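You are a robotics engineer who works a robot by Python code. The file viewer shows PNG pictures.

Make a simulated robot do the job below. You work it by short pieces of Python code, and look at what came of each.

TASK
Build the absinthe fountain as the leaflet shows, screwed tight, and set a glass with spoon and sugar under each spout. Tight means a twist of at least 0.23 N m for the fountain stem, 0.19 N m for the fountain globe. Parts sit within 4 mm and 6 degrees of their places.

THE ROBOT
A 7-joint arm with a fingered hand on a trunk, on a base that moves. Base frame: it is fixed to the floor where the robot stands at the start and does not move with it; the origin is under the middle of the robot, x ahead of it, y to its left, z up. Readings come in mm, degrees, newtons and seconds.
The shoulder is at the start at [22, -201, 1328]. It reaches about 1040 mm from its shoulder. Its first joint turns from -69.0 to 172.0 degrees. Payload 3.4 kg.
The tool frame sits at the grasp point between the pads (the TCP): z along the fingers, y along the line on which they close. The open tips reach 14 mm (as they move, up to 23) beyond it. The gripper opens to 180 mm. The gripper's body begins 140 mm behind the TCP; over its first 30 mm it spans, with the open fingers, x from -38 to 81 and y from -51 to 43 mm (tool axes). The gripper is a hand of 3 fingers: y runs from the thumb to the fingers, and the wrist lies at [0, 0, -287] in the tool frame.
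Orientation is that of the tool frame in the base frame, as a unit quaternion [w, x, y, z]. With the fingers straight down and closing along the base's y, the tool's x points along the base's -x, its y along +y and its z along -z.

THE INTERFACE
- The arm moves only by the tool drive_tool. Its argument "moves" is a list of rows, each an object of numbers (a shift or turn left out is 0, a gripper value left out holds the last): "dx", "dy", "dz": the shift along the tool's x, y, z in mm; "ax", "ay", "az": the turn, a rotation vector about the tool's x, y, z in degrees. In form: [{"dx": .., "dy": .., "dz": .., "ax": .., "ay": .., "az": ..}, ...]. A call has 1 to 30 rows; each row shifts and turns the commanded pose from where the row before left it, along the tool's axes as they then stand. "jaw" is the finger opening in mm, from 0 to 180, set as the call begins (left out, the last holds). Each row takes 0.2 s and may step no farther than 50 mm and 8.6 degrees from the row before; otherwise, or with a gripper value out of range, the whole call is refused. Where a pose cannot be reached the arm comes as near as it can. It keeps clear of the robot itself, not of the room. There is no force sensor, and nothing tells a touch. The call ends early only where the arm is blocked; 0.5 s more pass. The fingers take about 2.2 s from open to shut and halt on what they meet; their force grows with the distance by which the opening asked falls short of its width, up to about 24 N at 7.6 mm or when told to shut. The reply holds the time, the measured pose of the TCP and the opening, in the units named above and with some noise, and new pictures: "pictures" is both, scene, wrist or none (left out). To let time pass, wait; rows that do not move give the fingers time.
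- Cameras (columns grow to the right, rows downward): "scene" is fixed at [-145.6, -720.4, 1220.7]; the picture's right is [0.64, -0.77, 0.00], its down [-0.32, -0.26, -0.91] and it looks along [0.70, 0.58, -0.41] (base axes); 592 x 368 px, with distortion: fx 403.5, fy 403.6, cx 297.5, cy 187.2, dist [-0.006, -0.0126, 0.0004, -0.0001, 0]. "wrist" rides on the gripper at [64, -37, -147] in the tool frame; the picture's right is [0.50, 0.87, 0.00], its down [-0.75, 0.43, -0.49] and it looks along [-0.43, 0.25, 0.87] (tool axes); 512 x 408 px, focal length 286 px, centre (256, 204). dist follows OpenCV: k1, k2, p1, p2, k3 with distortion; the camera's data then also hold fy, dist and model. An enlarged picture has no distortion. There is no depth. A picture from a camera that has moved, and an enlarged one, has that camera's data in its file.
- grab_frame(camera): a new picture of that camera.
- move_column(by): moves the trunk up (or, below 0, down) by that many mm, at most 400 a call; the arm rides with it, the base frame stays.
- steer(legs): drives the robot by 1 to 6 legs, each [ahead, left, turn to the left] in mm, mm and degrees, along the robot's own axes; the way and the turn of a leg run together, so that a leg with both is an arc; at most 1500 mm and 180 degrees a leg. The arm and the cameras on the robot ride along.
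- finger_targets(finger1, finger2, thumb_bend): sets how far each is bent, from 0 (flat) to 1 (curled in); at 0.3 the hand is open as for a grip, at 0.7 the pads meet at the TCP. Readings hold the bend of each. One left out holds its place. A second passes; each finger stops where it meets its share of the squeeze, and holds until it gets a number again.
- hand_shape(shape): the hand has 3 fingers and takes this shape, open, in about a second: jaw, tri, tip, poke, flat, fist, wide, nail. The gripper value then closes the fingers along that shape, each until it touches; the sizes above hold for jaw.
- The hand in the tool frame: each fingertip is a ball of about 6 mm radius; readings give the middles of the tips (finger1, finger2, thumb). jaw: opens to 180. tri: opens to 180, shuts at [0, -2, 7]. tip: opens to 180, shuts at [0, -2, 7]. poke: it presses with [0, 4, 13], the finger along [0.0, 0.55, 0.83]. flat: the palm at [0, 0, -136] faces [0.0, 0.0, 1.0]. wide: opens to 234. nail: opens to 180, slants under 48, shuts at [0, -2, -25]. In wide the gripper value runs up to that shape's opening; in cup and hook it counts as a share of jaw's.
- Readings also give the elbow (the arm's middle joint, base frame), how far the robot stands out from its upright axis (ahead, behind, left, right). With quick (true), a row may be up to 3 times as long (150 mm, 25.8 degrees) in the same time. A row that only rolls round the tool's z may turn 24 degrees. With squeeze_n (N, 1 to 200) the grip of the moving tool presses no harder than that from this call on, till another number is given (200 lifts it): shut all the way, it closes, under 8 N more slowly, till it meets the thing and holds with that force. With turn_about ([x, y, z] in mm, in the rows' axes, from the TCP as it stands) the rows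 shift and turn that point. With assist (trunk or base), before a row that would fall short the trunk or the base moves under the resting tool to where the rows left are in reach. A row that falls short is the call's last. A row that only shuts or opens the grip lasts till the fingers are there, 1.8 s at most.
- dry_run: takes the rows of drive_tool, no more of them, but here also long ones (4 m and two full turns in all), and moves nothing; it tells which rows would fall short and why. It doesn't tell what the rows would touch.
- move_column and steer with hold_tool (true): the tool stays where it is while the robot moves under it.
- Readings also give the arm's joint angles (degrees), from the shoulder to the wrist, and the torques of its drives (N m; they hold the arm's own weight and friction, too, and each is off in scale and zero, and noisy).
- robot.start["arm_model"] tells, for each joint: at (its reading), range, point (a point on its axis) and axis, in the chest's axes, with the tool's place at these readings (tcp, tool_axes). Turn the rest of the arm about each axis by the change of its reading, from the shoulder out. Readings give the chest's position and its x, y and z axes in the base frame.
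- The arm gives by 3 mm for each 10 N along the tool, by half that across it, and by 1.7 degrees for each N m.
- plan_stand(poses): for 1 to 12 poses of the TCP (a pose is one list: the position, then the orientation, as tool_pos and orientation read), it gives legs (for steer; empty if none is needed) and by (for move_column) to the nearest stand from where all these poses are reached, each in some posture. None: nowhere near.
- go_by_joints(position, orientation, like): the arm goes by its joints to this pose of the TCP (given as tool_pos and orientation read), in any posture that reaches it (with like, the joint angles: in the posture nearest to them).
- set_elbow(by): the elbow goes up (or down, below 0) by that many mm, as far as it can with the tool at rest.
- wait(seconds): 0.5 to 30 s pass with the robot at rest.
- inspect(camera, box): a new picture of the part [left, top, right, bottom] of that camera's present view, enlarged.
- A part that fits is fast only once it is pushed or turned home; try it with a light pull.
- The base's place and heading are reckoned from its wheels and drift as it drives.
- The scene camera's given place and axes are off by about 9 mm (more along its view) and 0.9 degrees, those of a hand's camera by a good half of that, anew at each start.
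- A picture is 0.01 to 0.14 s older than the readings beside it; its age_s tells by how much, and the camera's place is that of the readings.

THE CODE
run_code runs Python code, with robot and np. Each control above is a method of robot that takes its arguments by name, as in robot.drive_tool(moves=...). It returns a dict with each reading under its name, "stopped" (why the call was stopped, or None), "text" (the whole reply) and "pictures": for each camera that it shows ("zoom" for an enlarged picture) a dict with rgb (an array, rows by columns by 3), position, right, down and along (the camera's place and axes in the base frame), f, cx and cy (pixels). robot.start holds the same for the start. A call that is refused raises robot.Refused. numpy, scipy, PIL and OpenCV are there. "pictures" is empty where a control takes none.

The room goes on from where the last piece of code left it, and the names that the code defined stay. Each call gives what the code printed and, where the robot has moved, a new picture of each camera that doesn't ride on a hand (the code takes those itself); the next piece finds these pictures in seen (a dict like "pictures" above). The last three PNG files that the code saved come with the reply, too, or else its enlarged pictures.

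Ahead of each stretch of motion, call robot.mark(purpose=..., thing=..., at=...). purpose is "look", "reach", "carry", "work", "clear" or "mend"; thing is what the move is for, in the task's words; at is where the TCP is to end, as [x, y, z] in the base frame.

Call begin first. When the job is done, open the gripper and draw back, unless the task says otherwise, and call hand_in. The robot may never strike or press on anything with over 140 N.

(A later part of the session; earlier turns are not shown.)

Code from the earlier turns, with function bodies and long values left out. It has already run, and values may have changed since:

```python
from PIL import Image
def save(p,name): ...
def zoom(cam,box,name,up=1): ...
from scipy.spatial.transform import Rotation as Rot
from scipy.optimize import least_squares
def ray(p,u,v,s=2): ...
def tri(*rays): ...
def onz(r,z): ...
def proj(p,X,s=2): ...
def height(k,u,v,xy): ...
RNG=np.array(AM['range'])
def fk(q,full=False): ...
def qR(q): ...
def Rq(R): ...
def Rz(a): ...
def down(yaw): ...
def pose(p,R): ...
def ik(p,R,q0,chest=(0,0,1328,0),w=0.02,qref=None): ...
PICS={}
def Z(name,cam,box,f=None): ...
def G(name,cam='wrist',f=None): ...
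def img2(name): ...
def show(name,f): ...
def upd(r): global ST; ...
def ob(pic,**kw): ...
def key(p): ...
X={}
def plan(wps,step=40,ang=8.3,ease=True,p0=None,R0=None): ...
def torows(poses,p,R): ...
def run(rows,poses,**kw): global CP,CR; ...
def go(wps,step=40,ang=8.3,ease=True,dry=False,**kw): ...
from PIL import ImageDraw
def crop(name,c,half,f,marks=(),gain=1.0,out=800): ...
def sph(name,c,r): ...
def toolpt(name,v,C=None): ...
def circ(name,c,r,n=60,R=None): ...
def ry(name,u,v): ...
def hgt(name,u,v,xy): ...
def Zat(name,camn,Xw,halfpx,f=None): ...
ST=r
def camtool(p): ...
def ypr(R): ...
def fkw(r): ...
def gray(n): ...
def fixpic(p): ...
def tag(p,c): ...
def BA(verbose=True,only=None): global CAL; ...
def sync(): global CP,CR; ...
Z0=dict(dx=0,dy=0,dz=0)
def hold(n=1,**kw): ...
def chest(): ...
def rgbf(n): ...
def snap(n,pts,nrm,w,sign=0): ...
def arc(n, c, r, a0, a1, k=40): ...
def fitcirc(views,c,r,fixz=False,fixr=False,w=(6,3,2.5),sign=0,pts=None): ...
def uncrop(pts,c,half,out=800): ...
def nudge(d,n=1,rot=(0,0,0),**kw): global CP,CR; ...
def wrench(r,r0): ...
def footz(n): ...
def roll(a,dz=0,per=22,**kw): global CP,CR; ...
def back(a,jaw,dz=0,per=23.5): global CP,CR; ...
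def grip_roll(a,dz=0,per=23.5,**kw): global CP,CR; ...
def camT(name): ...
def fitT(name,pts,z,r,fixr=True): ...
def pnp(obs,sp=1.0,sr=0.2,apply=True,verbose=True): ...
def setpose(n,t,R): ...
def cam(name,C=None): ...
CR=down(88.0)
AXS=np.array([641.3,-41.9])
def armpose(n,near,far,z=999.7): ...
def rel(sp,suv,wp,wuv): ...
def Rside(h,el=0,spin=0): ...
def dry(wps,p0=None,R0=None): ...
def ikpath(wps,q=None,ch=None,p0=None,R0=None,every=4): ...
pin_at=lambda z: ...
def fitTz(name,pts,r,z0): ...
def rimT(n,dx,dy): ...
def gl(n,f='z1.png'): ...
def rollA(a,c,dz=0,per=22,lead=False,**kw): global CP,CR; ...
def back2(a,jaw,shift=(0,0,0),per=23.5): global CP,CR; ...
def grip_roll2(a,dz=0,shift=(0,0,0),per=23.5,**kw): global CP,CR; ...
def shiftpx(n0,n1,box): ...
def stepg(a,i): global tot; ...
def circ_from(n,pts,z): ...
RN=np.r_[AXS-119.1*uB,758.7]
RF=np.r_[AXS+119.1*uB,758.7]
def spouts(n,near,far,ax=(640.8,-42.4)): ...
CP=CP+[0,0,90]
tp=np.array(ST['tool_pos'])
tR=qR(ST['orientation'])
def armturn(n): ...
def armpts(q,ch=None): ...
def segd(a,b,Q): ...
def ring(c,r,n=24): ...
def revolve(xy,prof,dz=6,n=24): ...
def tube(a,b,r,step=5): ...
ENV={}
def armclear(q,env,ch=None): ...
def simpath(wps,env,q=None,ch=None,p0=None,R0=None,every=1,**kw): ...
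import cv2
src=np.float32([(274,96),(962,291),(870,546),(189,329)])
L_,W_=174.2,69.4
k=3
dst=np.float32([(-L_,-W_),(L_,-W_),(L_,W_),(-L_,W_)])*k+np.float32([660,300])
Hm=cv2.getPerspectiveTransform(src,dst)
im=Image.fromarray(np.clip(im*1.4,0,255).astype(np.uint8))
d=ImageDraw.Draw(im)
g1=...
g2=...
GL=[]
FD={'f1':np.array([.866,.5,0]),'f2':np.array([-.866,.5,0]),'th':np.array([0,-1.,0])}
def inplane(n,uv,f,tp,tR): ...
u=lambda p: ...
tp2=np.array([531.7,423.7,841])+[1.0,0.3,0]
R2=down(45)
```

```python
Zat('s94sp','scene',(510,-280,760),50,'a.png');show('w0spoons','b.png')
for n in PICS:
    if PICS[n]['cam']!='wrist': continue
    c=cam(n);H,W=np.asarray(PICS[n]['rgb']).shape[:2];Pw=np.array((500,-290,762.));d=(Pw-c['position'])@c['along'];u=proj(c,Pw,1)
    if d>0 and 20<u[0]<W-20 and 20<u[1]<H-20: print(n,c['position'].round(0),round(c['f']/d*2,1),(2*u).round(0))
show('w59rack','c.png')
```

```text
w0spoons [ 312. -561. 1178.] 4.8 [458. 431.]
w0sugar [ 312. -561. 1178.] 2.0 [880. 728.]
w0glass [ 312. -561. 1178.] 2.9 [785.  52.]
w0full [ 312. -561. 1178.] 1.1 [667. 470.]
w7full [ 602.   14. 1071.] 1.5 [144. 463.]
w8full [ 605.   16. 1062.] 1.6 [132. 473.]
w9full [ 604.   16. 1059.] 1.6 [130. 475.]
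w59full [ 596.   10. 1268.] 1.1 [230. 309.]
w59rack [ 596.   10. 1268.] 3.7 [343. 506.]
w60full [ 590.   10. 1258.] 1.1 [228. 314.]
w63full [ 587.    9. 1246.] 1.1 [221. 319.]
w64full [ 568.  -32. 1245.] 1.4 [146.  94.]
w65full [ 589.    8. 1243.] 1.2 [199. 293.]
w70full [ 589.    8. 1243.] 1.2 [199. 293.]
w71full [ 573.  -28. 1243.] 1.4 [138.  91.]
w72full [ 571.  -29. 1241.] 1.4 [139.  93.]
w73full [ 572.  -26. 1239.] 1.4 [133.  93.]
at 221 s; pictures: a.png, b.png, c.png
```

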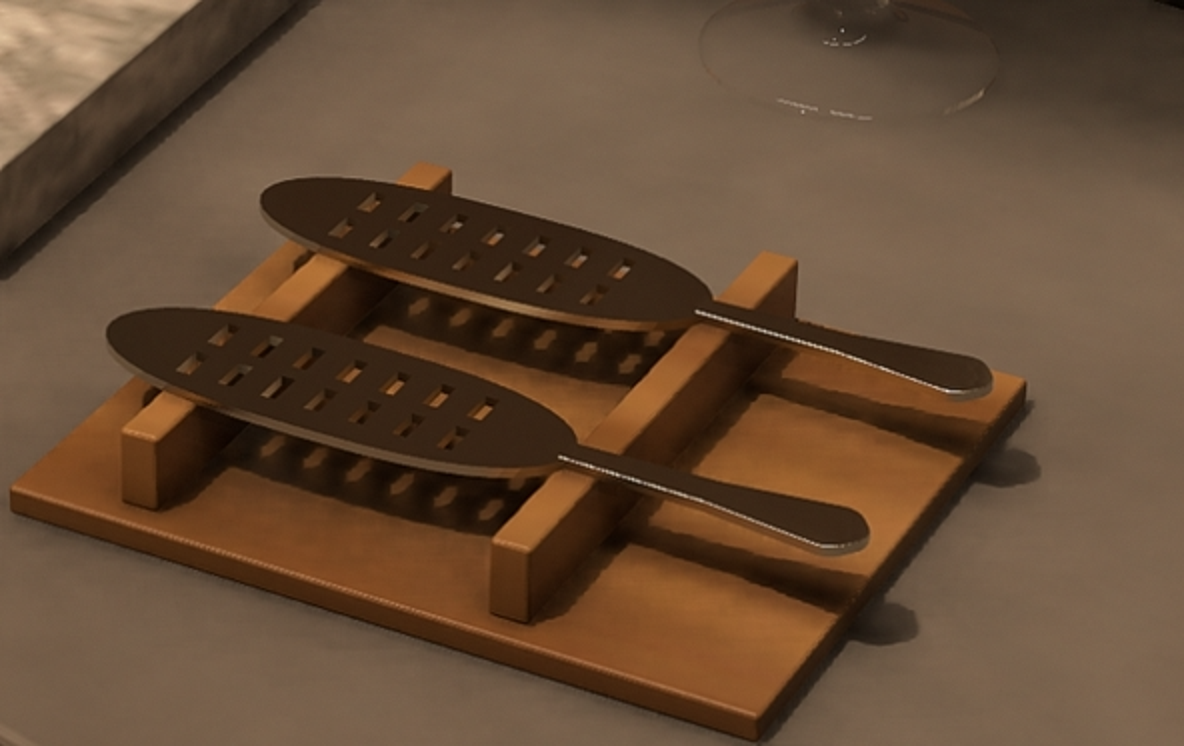

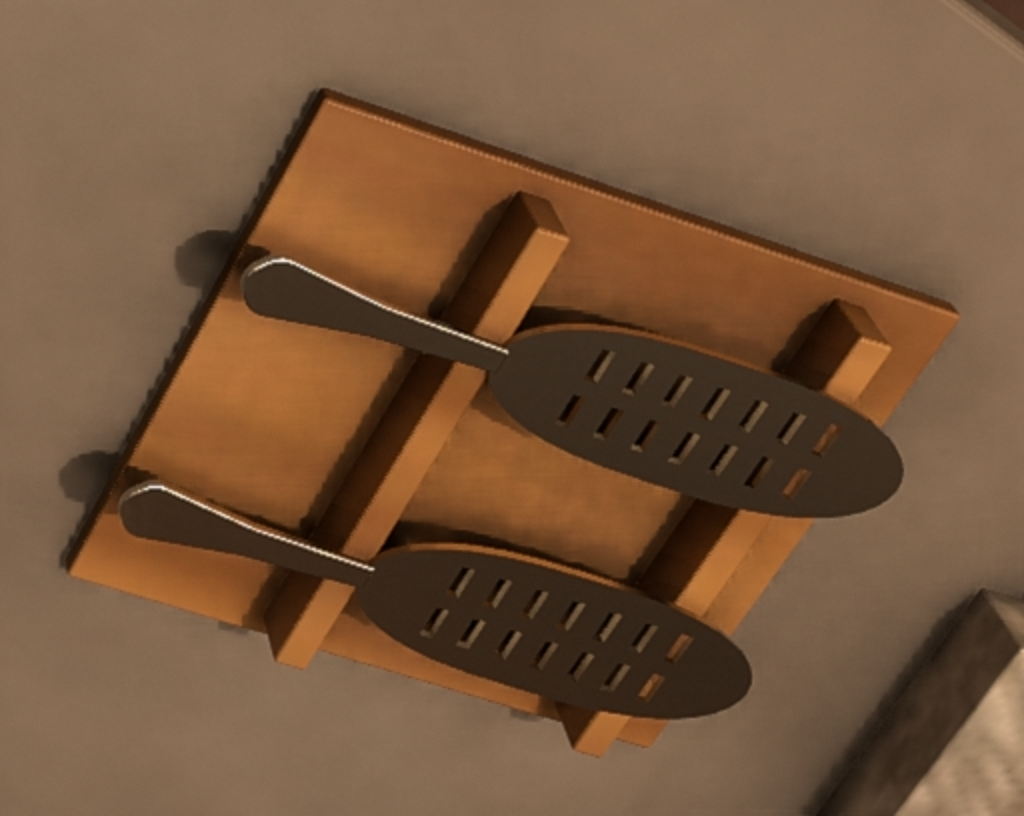

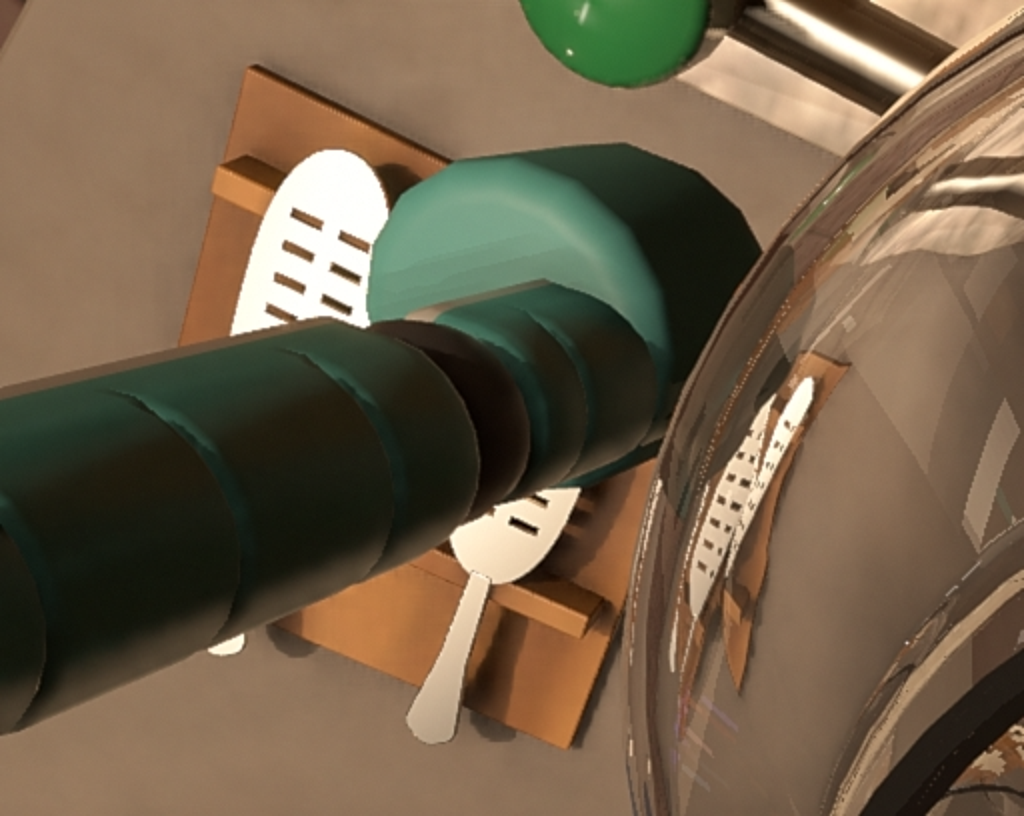

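```python
def ortho(n,c,half,z,k=4,yaw=0,gain=1.5,grid=10):
    """top view of plane z: image right = direction yaw, image up = yaw+90"""
    cm=cam(n) if isinstance(n,str) else n[0];im=np.asarray(img2(n if isinstance(n,str) else n[1]))
    hx,hy=half if hasattr(half,'__len__') else (half,half)
    U,V=np.meshgrid((np.arange(int(2*hx*k))+.5)/k-hx,hy-(np.arange(int(2*hy*k))+.5)/k);R=Rz(yaw)
    Pw=np.stack([c[0]+R[0,0]*U+R[0,1]*V,c[1]+R[1,0]*U+R[1,1]*V,U*0+z],-1)-cm['position'];zz=Pw@cm['along']
    mx=(Pw@cm['right']/zz*cm['f']+cm['cx'])*2-.5;my=(Pw@cm['down']/zz*cm['f']+cm['cy'])*2-.5
    o=Image.fromarray(np.clip(cv2.remap(im,mx.astype(np.float32),my.astype(np.float32),cv2.INTER_CUBIC)*gain,0,255).astype(np.uint8));d=ImageDraw.Draw(o)
    if grid:
        for gx in np.arange(-(hx//grid)*grid,hx+.1,grid):
            for gy in np.arange(-(hy//grid)*grid,hy+.1,grid):
                x,y=(gx+hx)*k,(hy-gy)*k;s=2.5 if (gx%50==0 and gy%50==0) else 1;d.ellipse([x-s,y-s,x+s,y+s],fill=(0,255,255))
    return o
for nm,pts in(('tipA',[(106,333),(903,470)]),('endA',[(866,532),(243,290)]),('tipB',[(261,200),(751,677)]),('endB',[(990,376),(121,512)]),('slotA',[(484,408),(569,409)]),('slotA2',[(189,362),(827,439)])):
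    print(nm,tri(ry('s94sp',*pts[0]),ry('w0spoons',*pts[1])))
ortho('s94sp',(505,-270),(100,70),763.2,6,-80.4).save('a.png');ortho('w0spoons',(505,-270),(100,70),763.2,6,-80.4).save('b.png')
```

```text
tipA (array([ 460.59, -203.18,  763.26]), [0.06, 0.06])
endA (array([ 494.26, -348.55,  761.14]), [0.06, 0.06])
tipB (array([ 520.32, -192.85,  762.97]), [0.01, 0.01])
endB (array([ 552.38, -339.2 ,  762.51]), [0.22, 0.22])
slotA (array([ 483.56, -273.93,  763.01]), [0.11, 0.11])
slotA2 (array([ 462.71, -221.77,  762.72]), [0.31, 0.31])
at 221 s; pictures: a.png, b.png
```

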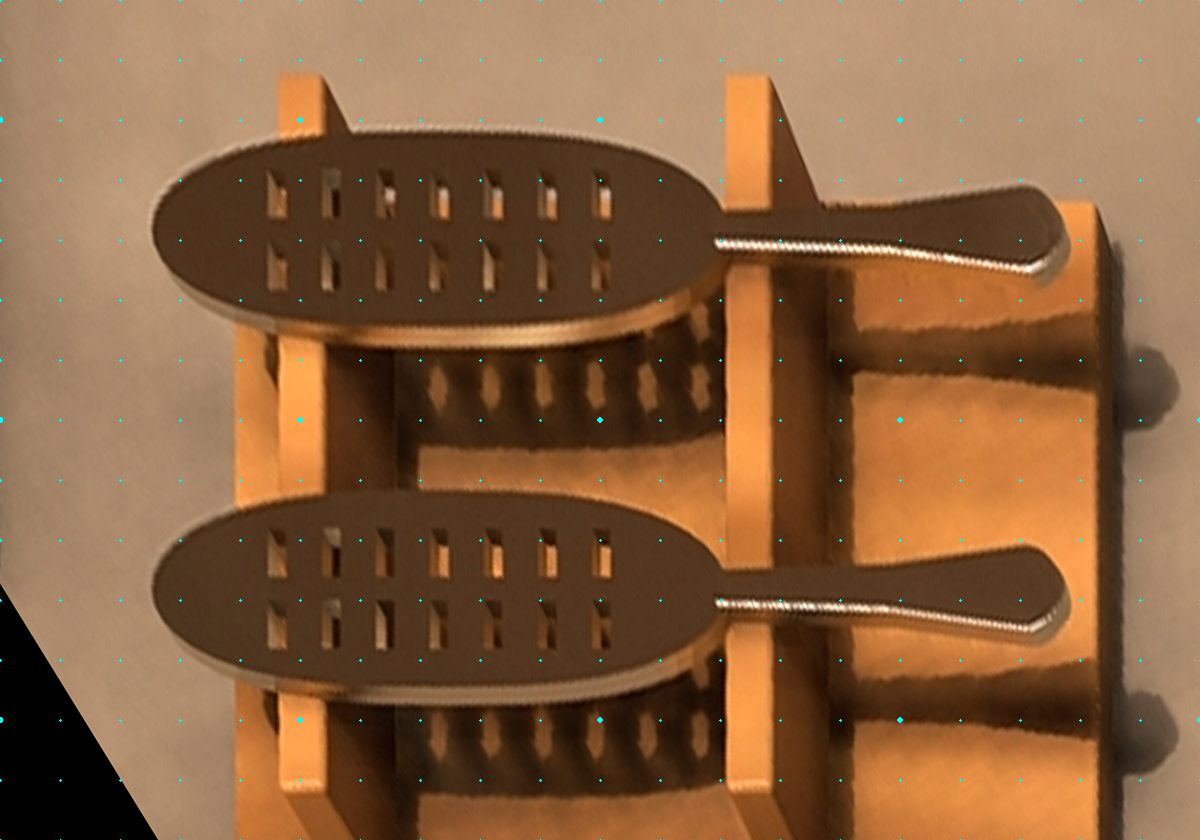

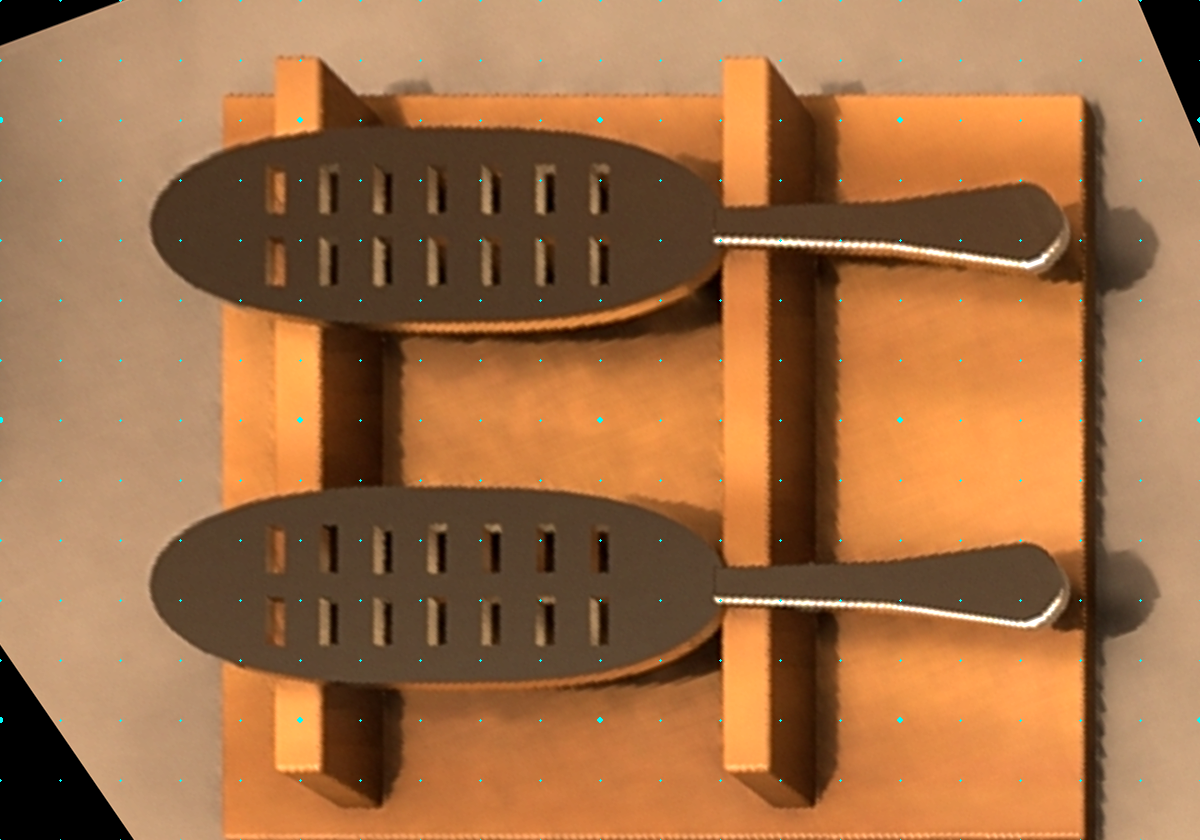

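```python
Zat('s95A','scene',X['cA'],49);Zat('s95B','scene',X['cB'],49)
ims=[ortho(n,X[c][:2],20,755.7,12,0,1.1) for n,c in(('s95A','cA'),('w0cubeA','cA'),('s95B','cB'),('w0cubeB','cB'))]
o=Image.new('RGB',(970,970))
for i,im in enumerate(ims): o.paste(im,((i%2)*490,(i//2)*490))
o.save('a.png')
crop('s95A',proj(cam('s95A'),X['cA']-[0,0,7]),110,'b.png',gain=1.2);crop('s95B',proj(cam('s95B'),X['cB']-[0,0,7]),110,'c.png',gain=1.2)
```

```text
at 221 s; pictures: a.png, b.png, c.png
```

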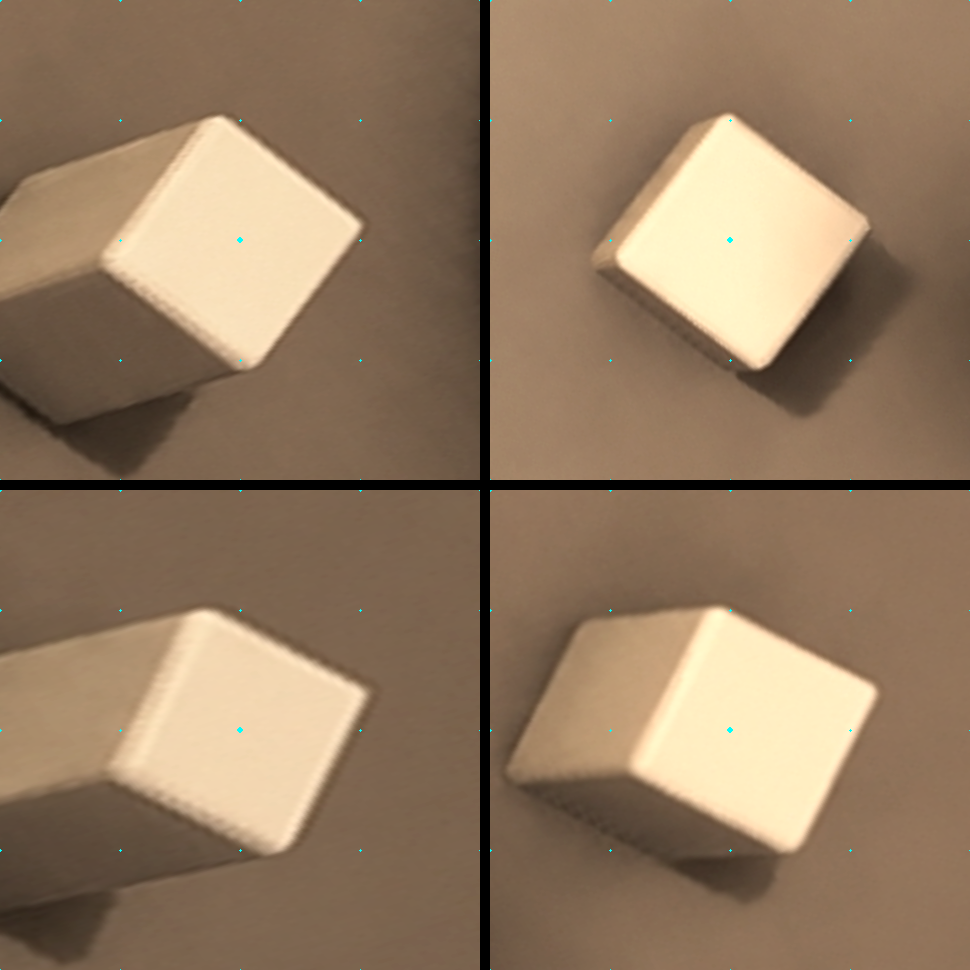

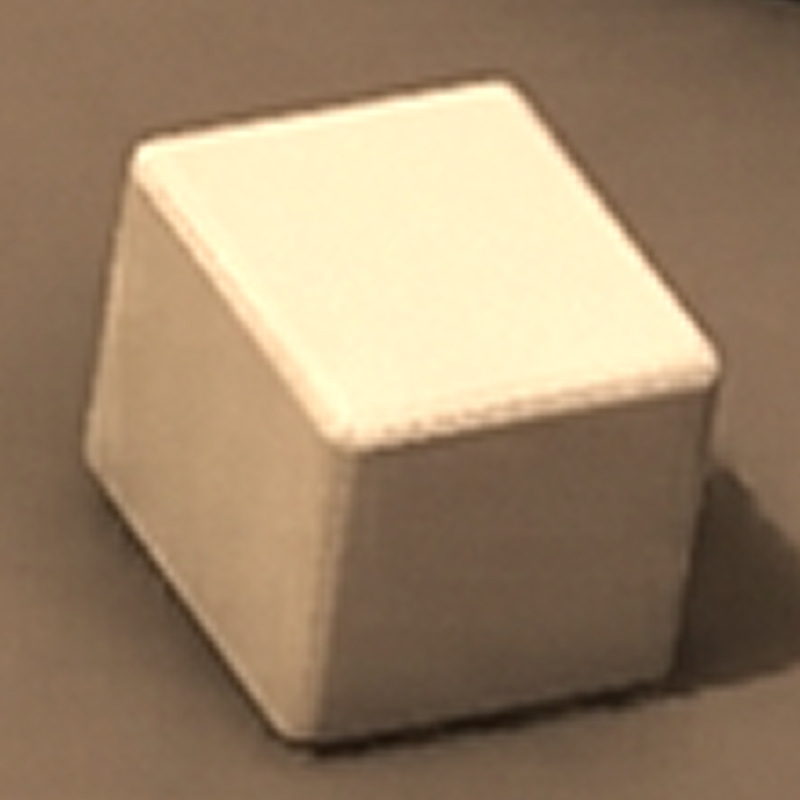

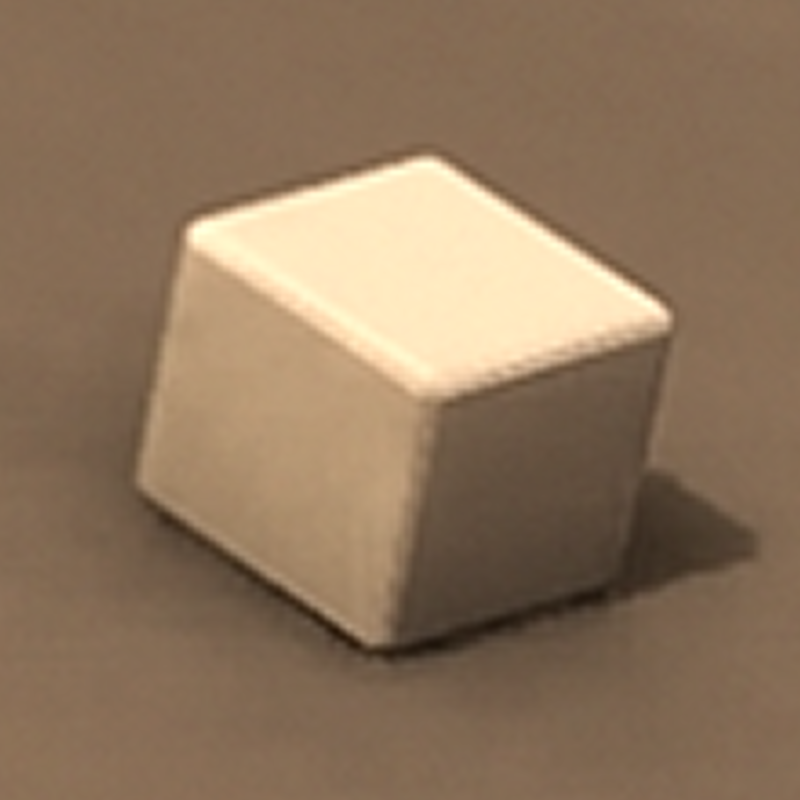

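```python
from functools import lru_cache
@lru_cache(None)
def fing(r,thumb):
    k=0 if thumb else .74
    def P(x):
        a1,a2=x[0],x[0]+x[1];a3=a2+k*x[1];b=np.array([32.5,-140.5]);u=lambda a:np.array([np.sin(a),np.cos(a)])
        k1=b+74.5*u(a1);k2=k1+51*u(a2);return b,k1,k2,k2+39.3*u(a3)
    s=least_squares(lambda x:P(x)[3]-[r,7],[.5,-.6]);return P(s.x)
def handcaps(rs):
    rs=[rs]*3 if not hasattr(rs,'__len__') else rs;C={}
    for f,r in zip(('f1','f2','th'),rs):
        p=[FD[f]*a+[0,0,b] for a,b in fing(round(float(r),1),f=='th')]
        C[f+'p']=(p[0],p[1],8.5);C[f+'m']=(p[1],p[2],8);C[f+'d']=(p[2],p[3],6.5)
    C['cam']=(np.array([62,-36,-150.]),np.array([66,-38,-162.]),17)
    return C
def bodyd(Qt):
    z=Qt[:,2];rr=np.hypot(Qt[:,0],Qt[:,1]+3);R=np.interp(z,[-340,-250,-235,-205,-155,-136],[50,50,32,31,47,45])
    dz=np.maximum(z+136,0)+np.maximum(-340-z,0);dr=rr-R
    return np.where(dz>0,np.hypot(dz,np.maximum(dr,0)),dr)
def handclear(p,R,rs,env,skip=()):
    C=handcaps(rs);best=(1e9,'','')
    for k,Q in env.items():
        Qt=(Q-p)@R;Qt=Qt[np.linalg.norm(Qt-[0,0,-150],axis=1)<320]
        if len(Qt)==0: continue
        d=bodyd(Qt).min()
        if d<best[0]: best=(round(d,1),'body',k)
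        for c,(a,b,r) in C.items():
            if (c,k) in skip: continue
            d=segd(a,b,Qt).min()-r
            if d<best[0]: best=(round(d,1),c,k)
    return best
GPROF=[(0,32.5),(3,32),(8,10),(22,8),(30,16),(43,21),(57,19.5),(72,26.6),(133.5,37)]
def glasspts(c): return revolve(c[:2],[(c[2]+h,r) for h,r in GPROF],5,28)
ENV['lid']=revolve(AXS,[(1150,43),(1153,43),(1168,20),(1170,9),(1193,8)],5)
lfA=np.array([755.4,-221.1,744.8]);lfB=onz(ry('s70full',1077,497),744.8)
lfT=tri(ry('s70full',808,178),ry('w70full',611,718));print('leaflet',lfB,lfT)
lu=lfT[0]-lfA
ENV['leaflet']=np.array([lfA+(lfB-lfA)*a+lu*b for a in np.linspace(0,1,40) for b in np.linspace(0,1,28)])
def gglass(th,ht=78):
    """tips' radius, forward offset and height of the tip plane's centre for a tilt th, thumb at height ht"""
    c,s=np.cos(np.radians(th)),np.sin(np.radians(th));Rg=lambda h:np.interp(h,*np.array(GPROF).T)
    f=lambda r:np.hypot(1.5*r*c-(Rg(ht)+4.5),.866*r)-(Rg(ht+1.5*r*s)+4.5)
    from scipy.optimize import brentq
    r=brentq(f,25,60);return r,r*c-(Rg(ht)+4.5),ht+r*s,ht+1.5*r*s
def glasspose(base,h,th,ht):
    r,a,hc,hf=gglass(th,ht);R=Rside(h,90-th,180)
    return np.array(base,float)+[a*np.cos(np.radians(h)),a*np.sin(np.radians(h)),hc]-7*R[:,2],R,r
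for th in(20,25,30,35,40,45,50):
    ht=min(122-1.5*43*np.sin(np.radians(th)),100);print('tilt',th,'ht',round(ht),np.round(gglass(th,ht),1))
    for nm,base,hs in(('near',RN,(11.7,30,45,60,80,100)),('far',RF,(70,85,100,120,140,160,191))):
        print('   ',nm,[(h,)+min(handclear(*glasspose(base+[0,0,10],h,th,ht),ENV),handclear(*glasspose(base,h,th,ht)[:2],58,ENV))[:2] for h in hs])
```

```text
leaflet [ 739.64 -640.05  744.8 ] (array([ 902.15, -227.31, 1003.07]), [0.71, 0.71])
tilt 20 ht 100 [ 39.3   1.1 113.4 120.1]
    near [(11.7, np.float64(21.4), 'body'), (30, np.float64(20.3), 'body'), (45, np.float64(18.4), 'body'), (60, np.float64(15.6), 'body'), (80, np.float64(5.5), 'f2p'), (100, np.float64(-7.4), 'f2p')]
    far [(70, np.float64(-11.1), 'body'), (85, np.float64(-6.9), 'f1p'), (100, np.float64(-7.7), 'f1p'), (120, np.float64(2.7), 'f1p'), (140, np.float64(14.5), 'body'), (160, np.float64(18.8), 'body'), (191, np.float64(21.4), 'body')]
tilt 25 ht 95 [ 39.6   1.  111.5 119.9]
    near [(11.7, np.float64(34.3), 'body'), (30, np.float64(33.1), 'body'), (45, np.float64(31.1), 'body'), (60, np.float64(25.9), 'f2p'), (80, np.float64(13.3), 'f2p'), (100, np.float64(-2.4), 'f2p')]
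    far [(70, np.float64(-8.1), 'f1p'), (85, np.float64(-7.3), 'f1p'), (100, np.float64(-4.5), 'f1p'), (120, np.float64(10.4), 'f1p'), (140, np.float64(24.5), 'f1p'), (160, np.float64(31.6), 'body'), (191, np.float64(34.2), 'body')]
tilt 30 ht 90 [ 40.2   0.7 109.8 119.9]
    near [(11.7, np.float64(41.9), 'body'), (30, np.float64(41.6), 'f2m'), (45, np.float64(36.0), 'f2m'), (60, np.float64(29.9), 'f2m'), (80, np.float64(20.8), 'f2p'), (100, np.float64(5.4), 'f2p')]
    far [(70, np.float64(-7.9), 'f1p'), (85, np.float64(-6.8), 'f1p'), (100, np.float64(3.0), 'f1p'), (120, np.float64(18.1), 'f1p'), (140, np.float64(28.9), 'f1m'), (160, np.float64(36.4), 'f1m'), (191, np.float64(41.9), 'body')]
tilt 35 ht 85 [ 40.9   0.2 108.5 120.2]
    near [(11.7, np.float64(46.9), 'f1m'), (30, np.float64(45.7), 'f2m'), (45, np.float64(40.2), 'f2m'), (60, np.float64(34.3), 'f2m'), (80, np.float64(27.6), 'f2m'), (100, np.float64(13.1), 'f2p')]
    far [(70, np.float64(-7.0), 'f1p'), (85, np.float64(1.4), 'f1p'), (100, np.float64(10.7), 'f1p'), (120, np.float64(26.2), 'f1p'), (140, np.float64(33.1), 'f1m'), (160, np.float64(40.9), 'f1m'), (191, np.float64(46.9), 'f1m')]
tilt 40 ht 81 [ 41.8  -0.5 107.4 120.8]
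    near [(11.7, np.float64(48.3), 'f1m'), (30, np.float64(48.4), 'f2m'), (45, np.float64(44.7), 'f2m'), (60, np.float64(39.2), 'f2m'), (80, np.float64(32.6), 'f2m'), (100, np.float64(21.1), 'f2p')]
    far [(70, np.float64(0.2), 'f1p'), (85, np.float64(8.7), 'f1p'), (100, np.float64(18.2), 'f1p'), (120, np.float64(31.3), 'f1m'), (140, np.float64(37.9), 'f1m'), (160, np.float64(45.5), 'f1m'), (191, np.float64(48.3), 'f1m')]
tilt 45 ht 76 [ 42.9  -1.5 106.7 121.8]
    near [(11.7, np.float64(50.3), 'f1m'), (30, np.float64(50.4), 'f2m'), (45, np.float64(49.4), 'f2m'), (60, np.float64(44.3), 'f2m'), (80, np.float64(37.7), 'f2m'), (100, np.float64(29.7), 'f2p')]
    far [(70, np.float64(7.4), 'f1p'), (85, np.float64(15.3), 'f1p'), (100, np.float64(26.6), 'f1p'), (120, np.float64(30.4), 'body'), (140, np.float64(43.0), 'f1m'), (160, np.float64(50.1), 'f1m'), (191, np.float64(50.3), 'f1m')]
tilt 50 ht 73 [ 44.   -2.9 106.3 123.2]
    near [(11.7, np.float64(52.6), 'f1m'), (30, np.float64(52.6), 'f1m'), (45, np.float64(52.5), 'f1m'), (60, np.float64(49.2), 'f2m'), (80, np.float64(42.8), 'f2m'), (100, np.float64(36.7), 'f2m')]
    far [(70, np.float64(13.8), 'f1p'), (85, np.float64(22.6), 'f1p'), (100, np.float64(35.0), 'f1m'), (120, np.float64(6.1), 'body'), (140, np.float64(32.5), 'body'), (160, np.float64(52.6), 'f2m'), (191, np.float64(52.6), 'f1m')]
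at 221 s; pictures: none, as the robot has not moved
```

```python
dv=lambda a:np.array([np.cos(np.radians(a)),np.sin(np.radians(a)),0.])
SA=np.array([505,-270,763.1])+Rz(-80.4)@[-27.2,-27.8,0];SB=np.array([505,-270,763.1])+Rz(-80.4)@[-27.2,32.3,0];print(SA,SB)
G1=np.r_[GL[0][:2],740.7];G2=np.r_[GL[1][:2],740.7]
CA=np.array([384.6,-548.1,740.7]);CB=np.array([643.5,-537.2,740.7])
def seq(h2=35,hn=45,h1=70,hf=107):
    up=lambda p,d:(p[0]+[0,0,d],p[1])
    L=[('G2',glasspose(G2,h2,32,88)[:2]),('gN',glasspose(RN,hn,32,88)[:2]),('G1',glasspose(G1,h1,40,81)[:2]),('gF',glasspose(RF,hf,40,81)[:2]),
       ('SB',(SB+81*dv(-80.4)+[0,0,6],down(99.6))),('sF',(RF+81*dv(-33.3)+[0,0,141.6],down(146.7))),('SA',(SA+81*dv(-80.4)+[0,0,6],down(99.6))),('sN',(RN+81*dv(236.7)+[0,0,141.6],down(56.7))),
       ('CA',(CA+[0,0,16],down(-7))),('cN',(RN+[0,0,152],down(41.7))),('CB',(CB+[0,0,16],down(182))),('cF',(RF+[0,0,152],down(221.7)))]
    return L
RNG0=RNG.copy()
def trystand(ch,L,q0):
    global RNG
    RNG=RNG0.copy();RNG[6]=[-900,900];q=np.array(q0,float);p0,R0=L[0][1];p0=p0+[-50,0,250]
    q,e=ik(p0,R0,q,ch,w=.02)
    for nm,(p,R) in L:
        rows,poses=plan([(p,R)],p0=p0,R0=R0,step=49,ease=False)
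        for pp,RR in poses[::2]+[poses[-1]]: q,e=ik(pp,RR,q,ch,w=.05)
        c,P=armclear(q,ENV,ch);print('  ',nm,q.round(0),'e',round(e,1),'elbow',P[3].round(0),c);p0,R0=p,R
    RNG=RNG0.copy()
for ch in((150,-130,1413,20),(170,-130,1300,20),(180,-160,1300,35)):
    print(ch);trystand(ch,seq(),[60,100,-60,110,-85,90,100])
```

```text
[ 473.05 -247.82  763.1 ] [ 532.31 -237.79  763.1 ]
(150, -130, 1413, 20)
   G2 [  65.   89. -116.  105. -133.   11.  212.] e 0.1 elbow [ 388. -657. 1391.] (279, 'wrist', 'leaflet')
   gN [  53.   50.  -98.  128. -163.   63.  250.] e 0.0 elbow [ 528. -492. 1250.] (94, 'wrist', 'armN')
   G1 [  92.   60. -146.   97. -160.   -8.  235.] e 0.0 elbow [ 540. -539. 1398.] (190, 'wrist', 'leaflet')
   gF [  86.   23. -146.   58. -163.  -42.  238.] e 31.4 elbow [ 616. -308. 1363.] (64, 'wrist', 'leaflet')
   SB [  71.   61. -126.  101. -117.   42.   65.] e 0.0 elbow [ 522. -546. 1330.] (181, 'wrist', 'globe')
   sF [  78.   24. -109.   47.  -81.   65.  -14.] e 0.0 elbow [ 610. -307. 1332.] (79, 'wrist', 'globe')
   SA [  63.   66. -121.  109. -128.   45.   73.] e 0.0 elbow [ 497. -570. 1320.] (209, 'wrist', 'armN')
   sN [  68.   47. -102.  120. -118.   73.  132.] e 0.0 elbow [ 568. -461. 1303.] (78, 'wrist', 'globe')
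   CA [  44.   89. -119.  104. -131.   21.  161.] e 0.0 elbow [ 375. -662. 1384.] (380, 'wrist', 'leaflet')
   cN [  71.   38. -100.  109. -112.   74.  143.] e 0.0 elbow [ 590. -401. 1305.] (19, 'wrist', 'globe')
   CB [  58.   75. -116.   72.  -76.   33.  -81.] e 0.0 elbow [ 453. -612. 1337.] (156, 'wrist', 'leaflet')
   cF [  80.   25. -108.   62.  -87.   66.  -74.] e 0.0 elbow [ 612. -310. 1343.] (19, 'wrist', 'globe')
(170, -130, 1300, 20)
   G2 [  68.  105. -108.  118. -107.   21.  183.] e 0.0 elbow [ 315. -685. 1323.] (279, 'wrist', 'leaflet')
   gN [  63.   52.  -94.  142. -150.   75.  251.] e 0.0 elbow [ 568. -495. 1184.] (94, 'wrist', 'armN')
   G1 [ 54.  84. -96. 107. -63.  20. 121.] e 0.0 elbow [ 434. -643. 1262.] (190, 'wrist', 'leaflet')
   gF [ 67.  47. -91.  72. -56.  54.  97.] e 0.0 elbow [ 588. -460. 1190.] (72, 'wrist', 'leaflet')
   SB [  67.   76. -107.  119. -116.   59.   61.] e 0.0 elbow [ 481. -612. 1249.] (181, 'wrist', 'globe')
   sF [ 83.  32. -95.  63. -91.  79.  -6.] e 0.0 elbow [ 633. -355. 1257.] (79, 'wrist', 'globe')
   SA [  64.   80. -108.  127. -123.   60.   68.] e 0.0 elbow [ 460. -626. 1252.] (209, 'wrist', 'armN')
   sN [  72.   50.  -91.  131. -108.   86.  136.] e 0.0 elbow [ 591. -472. 1220.] (78, 'wrist', 'globe')
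   CA [  50.  110. -116.  120. -119.   29.  140.] e 0.0 elbow [ 293. -684. 1362.] (380, 'wrist', 'leaflet')
   cN [  77.   40.  -92.  119. -103.   86.  148.] e 0.0 elbow [ 618. -409. 1233.] (19, 'wrist', 'globe')
   CB [  69.   90. -111.   90.  -89.   48.  -72.] e 0.0 elbow [ 407. -658. 1283.] (156, 'wrist', 'leaflet')
   cF [ 86.  31. -99.  74. -90.  78. -68.] e 0.0 elbow [ 636. -345. 1271.] (19, 'wrist', 'globe')
(180, -160, 1300, 35)
   G2 [ 100.  138. -129.  125. -110.   36.  171.] e 0.0 elbow [ 249. -684. 1239.] (279, 'wrist', 'leaflet')
   gN [  88.   44. -123.  143. -150.   76.  283.] e 21.2 elbow [ 689. -343. 1276.] (72, 'wrist', 'armN')
   G1 [ -20.  107.  -28.  121. -155.   -0.  233.] e 0.0 elbow [ 567. -578. 1385.] (190, 'wrist', 'leaflet')
   gF [ -65.  146.   12.   88. -153.  -33.  239.] e 2.7 elbow [ 676. -303. 1412.] (75, 'wrist', 'leaflet')
   SB [ -64.  127.    2.  127. -132.   30.  112.] e 0.0 elbow [ 664. -428. 1376.] (181, 'wrist', 'globe')
   sF [-65. 146.  21.  79. -47.  47.  -8.] e 1.6 elbow [ 675. -299. 1414.] (78, 'wrist', 'globe')
   SA [ -65.  100.    9.  134. -133.   49.   93.] e 3.8 elbow [ 585. -573. 1305.] (213, 'wrist', 'armN')
   sN [ -60.  146.   32.  137. -102.   45.  163.] e 0.0 elbow [ 665. -302. 1443.] (78, 'wrist', 'globe')
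   CA [ -65.   -1.   58.  124. -129.   80.   85.] e 0.0 elbow [  36. -519. 1123.] (354, 'upper', 'lid')
   cN [  35.   41.  -43.  126. -120.  114.  145.] e 0.0 elbow [ 601. -390. 1068.] (19, 'wrist', 'globe')
   CB [ 13. 104. -80.  99. -74.  23. -71.] e 0.0 elbow [ 517. -623. 1366.] (156, 'wrist', 'leaflet')
   cF [  59.   44.  -58.   85. -112.   97.  -63.] e 0.0 elbow [ 663. -361. 1167.] (19, 'wrist', 'globe')
at 221 s; pictures: none, as the robot has not moved
```

```python
QMID=np.array([65,75,-80,100,-90,60,0.])
def ik2(p,R,q0,ch):
    Rc=Rz(ch[3]);pc=Rc.T@(np.array(p)-np.array(ch[:3]));Rt=Rc.T@R;w=np.array([.05,.05,.05,.0,.02,.0,0])
    def f(q):
        t,Rr=fk(q);return np.r_[t-pc,Rot.from_matrix(Rr@Rt.T).as_rotvec()*300,w*(q-QMID)]
    s=least_squares(f,q0,max_nfev=25,xtol=1e-4,ftol=1e-4);q=s.x.copy();q[6]=(q[6]+120)%360-120
    return q,np.linalg.norm(s.fun[:6])
for ch in((90,-60,1250,10),(110,-120,1230,10),(130,-40,1250,0),(130,-120,1180,15),(150,-60,1200,0)):
    print(ch)
    for nm,(p,R) in seq(55,75,65,107)+[('gN60',glasspose(RN,60,32,88)[:2]),('gN90',glasspose(RN,90,40,81)[:2])]:
        q,e=ik2(p,R,np.array([65,75,-90,100,-90,60,100.]),ch);c,P=armclear(q,ENV,ch);print('  ',nm,q.round(0),'e',round(e,1),'elbow',P[3].round(0),c)
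```

```text
(90, -60, 1250, 10)
   G2 [ 58.  90. -87.  91. -57.  42. 116.] e 0.0 elbow [ 237. -620. 1238.] (251, 'wrist', 'leaflet')
   gN [  63.   66.  -82.  120. -100.   50.  167.] e 0.0 elbow [ 368. -549. 1174.] (86, 'wrist', 'armN')
   G1 [ 58.  74. -84.  92. -62.  38. 120.] e 0.0 elbow [ 321. -581. 1185.] (201, 'wrist', 'leaflet')
   gF [ 69.  30. -79.  43. -61.  76.  86.] e 0.0 elbow [ 494. -353. 1135.] (72, 'wrist', 'leaflet')
   SB [  60.   72.  -84.  104. -105.   70.   35.] e 0.0 elbow [ 333. -575. 1183.] (181, 'wrist', 'globe')
   sF [  82.   16.  -79.   33. -101.   88.  -30.] e 0.1 elbow [ 525. -254. 1205.] (63, 'fore2', 'lid')
   SA [  58.   78.  -86.  114. -107.   68.   39.] e 0.0 elbow [ 298. -595. 1199.] (209, 'wrist', 'armN')
   sN [  71.   53.  -78.  121. -101.   93.  110.] e 0.0 elbow [ 433. -487. 1176.] (78, 'wrist', 'globe')
   CA [ 51. 106. -97. 107. -92.  45. 108.] e 0.0 elbow [ 147. -630. 1298.] (380, 'wrist', 'leaflet')
   cN [  74.   41.  -78.  109. -101.   95.  125.] e 0.0 elbow [ 478. -419. 1172.] (19, 'wrist', 'globe')
   CB [ 60.  74. -84.  67. -88.  66. -90.] e 0.0 elbow [ 321. -582. 1189.] (156, 'wrist', 'leaflet')
   cF [  80.   20.  -78.   54. -102.   91.  -89.] e 0.0 elbow [ 522. -286. 1197.] (19, 'wrist', 'globe')
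   gN60 [  64.   65.  -81.  127. -116.   53.  195.] e 0.0 elbow [ 372. -546. 1173.] (90, 'wrist', 'armN')
   gN90 [ 60.  68. -84. 112. -77.  43. 129.] e 0.0 elbow [ 352. -559. 1169.] (101, 'wrist', 'armN')
(110, -120, 1230, 10)
   G2 [ 60.  90. -85. 101. -68.  41. 131.] e 0.0 elbow [ 255. -681. 1222.] (251, 'wrist', 'leaflet')
   gN [  66.   57.  -81.  123. -107.   56.  181.] e 0.0 elbow [ 430. -568. 1142.] (86, 'wrist', 'armN')
   G1 [ 61.  72. -83.  99. -74.  38. 136.] e 0.0 elbow [ 355. -634. 1165.] (201, 'wrist', 'leaflet')
   gF [ 70.  28. -79.  50. -63.  73.  94.] e 0.0 elbow [ 519. -400. 1120.] (72, 'wrist', 'leaflet')
   SB [  62.   67.  -83.  111. -107.   76.   45.] e 0.0 elbow [ 377. -617. 1154.] (181, 'wrist', 'globe')
   sF [  83.   11.  -79.   34. -101.   90.  -24.] e 0.1 elbow [ 545. -283. 1194.] (72, 'fore2', 'lid')
   SA [  60.   73.  -85.  120. -110.   74.   50.] e 0.0 elbow [ 347. -638. 1165.] (209, 'wrist', 'armN')
   sN [  73.   42.  -77.  121. -100.   97.  120.] e 0.0 elbow [ 492. -489. 1151.] (78, 'wrist', 'globe')
   CA [  52.  107.  -95.  118. -101.   49.  122.] e 0.0 elbow [ 160. -689. 1283.] (380, 'wrist', 'leaflet')
   cN [  76.   32.  -78.  108. -100.   98.  132.] e 0.0 elbow [ 522. -420. 1155.] (19, 'wrist', 'globe')
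   CB [ 61.  76. -83.  80. -93.  68. -78.] e 0.0 elbow [ 332. -648. 1179.] (156, 'wrist', 'leaflet')
   cF [  82.   14.  -78.   53. -102.   93.  -84.] e 0.0 elbow [ 545. -304. 1187.] (19, 'wrist', 'globe')
   gN60 [  66.   55.  -80.  129. -120.   62.  207.] e 0.0 elbow [ 439. -558. 1138.] (90, 'wrist', 'armN')
   gN90 [ 62.  61. -83. 116. -87.  45. 145.] e 0.0 elbow [ 407. -589. 1138.] (101, 'wrist', 'armN')
(130, -40, 1250, 0)
   G2 [ 60.  82. -84.  90. -63.  47. 117.] e 0.0 elbow [ 225. -609. 1213.] (251, 'wrist', 'leaflet')
   gN [  63.   59.  -82.  121. -101.   53.  164.] e 0.0 elbow [ 353. -546. 1157.] (86, 'wrist', 'armN')
   G1 [ 60.  66. -83.  92. -67.  43. 121.] e 0.0 elbow [ 309. -573. 1166.] (201, 'wrist', 'leaflet')
   gF [ 69.  23. -80.  46. -64.  77.  87.] e 0.0 elbow [ 494. -355. 1130.] (72, 'wrist', 'leaflet')
   SB [  61.   65.  -84.  105. -107.   74.   32.] e 0.0 elbow [ 317. -569. 1165.] (181, 'wrist', 'globe')
   sF [  81.    9.  -79.   38. -102.   89.  -28.] e 0.1 elbow [ 530. -262. 1201.] (65, 'fore2', 'lid')
   SA [  59.   72.  -85.  115. -109.   71.   36.] e 0.0 elbow [ 277. -589. 1180.] (209, 'wrist', 'armN')
   sN [  71.   46.  -78.  123. -102.   95.  109.] e 0.0 elbow [ 426. -486. 1164.] (78, 'wrist', 'globe')
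   CA [ 53. 100. -93. 106. -95.  50. 104.] e 0.0 elbow [ 120. -617. 1273.] (380, 'wrist', 'leaflet')
   cN [  73.   33.  -79.  112. -102.   97.  125.] e 0.0 elbow [ 475. -418. 1163.] (19, 'wrist', 'globe')
   CB [ 62.  66. -82.  67. -93.  69. -92.] e 0.0 elbow [ 312. -573. 1172.] (156, 'wrist', 'leaflet')
   cF [  80.   13.  -79.   58. -103.   92.  -88.] e 0.0 elbow [ 526. -289. 1192.] (19, 'wrist', 'globe')
   gN60 [  63.   58.  -82.  128. -116.   55.  191.] e 0.0 elbow [ 355. -544. 1156.] (90, 'wrist', 'armN')
   gN90 [ 60.  61. -84. 113. -80.  47. 128.] e 0.0 elbow [ 337. -554. 1150.] (101, 'wrist', 'armN')
(130, -120, 1180, 15)
   G2 [ 63. 103. -85. 109. -66.  43. 132.] e 0.0 elbow [ 251. -682. 1211.] (251, 'wrist', 'leaflet')
   gN [  69.   64.  -77.  131. -104.   59.  187.] e 0.0 elbow [ 465. -573. 1121.] (86, 'wrist', 'armN')
   G1 [ 63.  83. -81. 108. -74.  39. 142.] e 0.0 elbow [ 365. -648. 1153.] (201, 'wrist', 'leaflet')
   gF [ 72.  40. -78.  64. -63.  72. 103.] e 0.0 elbow [ 547. -438. 1092.] (72, 'wrist', 'leaflet')
   SB [  64.   77.  -81.  120. -103.   78.   49.] e 0.0 elbow [ 394. -630. 1138.] (181, 'wrist', 'globe')
   sF [  85.   23.  -77.   50. -100.   95.  -15.] e 0.0 elbow [ 582. -322. 1159.] (79, 'wrist', 'globe')
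   SA [  62.   83.  -83.  130. -106.   76.   53.] e 0.0 elbow [ 363. -649. 1152.] (209, 'wrist', 'armN')
   sN [ 77.  47. -74. 127. -93. 100. 127.] e 0.0 elbow [ 535. -481. 1128.] (78, 'wrist', 'globe')
   CA [ 53. 121. -96. 125. -96.  48. 117.] e 0.0 elbow [ 152. -670. 1286.] (380, 'wrist', 'leaflet')
   cN [ 79.  37. -75. 114. -94. 101. 139.] e 0.0 elbow [ 563. -415. 1132.] (19, 'wrist', 'globe')
   CB [ 62.  89. -83.  90. -90.  69. -76.] e 0.0 elbow [ 333. -662. 1169.] (156, 'wrist', 'leaflet')
   cF [ 84.  23. -76.  64. -99.  98. -77.] e 0.0 elbow [ 582. -325. 1155.] (19, 'wrist', 'globe')
   gN60 [  70.   60.  -76.  137. -116.   67.  213.] e 0.0 elbow [ 480. -557. 1117.] (90, 'wrist', 'armN')
   gN90 [ 65.  70. -80. 125. -87.  47. 152.] e 0.0 elbow [ 434. -600. 1120.] (101, 'wrist', 'armN')
(150, -60, 1200, 0)
   G2 [ 63.  86. -81.  98. -67.  51. 124.] e 0.0 elbow [ 223. -634. 1182.] (251, 'wrist', 'leaflet')
   gN [  67.   57.  -79.  127. -100.   58.  172.] e 0.0 elbow [ 387. -560. 1120.] (86, 'wrist', 'armN')
   G1 [ 63.  69. -81. 100. -71.  45. 130.] e 0.0 elbow [ 319. -601. 1134.] (201, 'wrist', 'leaflet')
   gF [ 72.  26. -79.  56. -64.  77.  95.] e 0.0 elbow [ 513. -393. 1099.] (72, 'wrist', 'leaflet')
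   SB [  64.   67.  -82.  113. -105.   79.   37.] e 0.0 elbow [ 332. -594. 1130.] (181, 'wrist', 'globe')
   sF [  84.   10.  -78.   45. -101.   94.  -23.] e 0.0 elbow [ 551. -290. 1171.] (73, 'fore2', 'lid')
   SA [  62.   74.  -83.  122. -107.   77.   40.] e 0.0 elbow [ 291. -614. 1144.] (209, 'wrist', 'armN')
   sN [ 75.  42. -76. 126. -96.  99. 116.] e 0.0 elbow [ 468. -486. 1134.] (78, 'wrist', 'globe')
   CA [ 56. 106. -91. 114. -95.  56. 107.] e 0.0 elbow [ 103. -630. 1247.] (380, 'wrist', 'leaflet')
   cN [ 78.  30. -77. 114. -97. 100. 131.] e 0.0 elbow [ 511. -418. 1137.] (19, 'wrist', 'globe')
   CB [ 65.  71. -81.  78. -94.  74. -86.] e 0.0 elbow [ 308. -608. 1144.] (156, 'wrist', 'leaflet')
   cF [  83.   13.  -78.   62. -101.   96.  -83.] e 0.0 elbow [ 549. -305. 1165.] (19, 'wrist', 'globe')
   gN60 [  68.   56.  -79.  134. -113.   62.  198.] e 0.0 elbow [ 394. -554. 1119.] (90, 'wrist', 'armN')
   gN90 [ 64.  61. -82. 119. -82.  51. 138.] e 0.0 elbow [ 364. -574. 1114.] (101, 'wrist', 'armN')
at 221 s; pictures: none, as the robot has not moved
```

```python
robot.mark(purpose='clear',thing='fountain lid',at=[637,-42,1230])
rows,poses=plan([(CP+[0,0,38],None,20)],ease=False)
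r=run([dict(Z0)]+rows,[(CP.copy(),CR.copy())]+poses,jaw=108)
Zat('s96l','scene',(641,-42,1175),49);crop('s96l',proj(cam('s96l'),np.array([641,-42,1175.])),260,'c.png',gain=2.2)
G('w96full','wrist','a.png')
```

```text
t 223.4 stop None tcp [638.8, -43.2, 1231.4] ypr [67.98 -0.16 -0.38] gap 107.9
  q [77.9, 103.1, -63.5, 110.4, -82.8, 102.4, 51.0] tau [3.89, 2.36, 7.19, -1.03, 0.86, 0.23, 0.14]
  err [ 1.43 -0.84  1.  ] [ 0.   -0.41 -0.02] rows 3
at 223 s; pictures: scene, c.png, a.png
```

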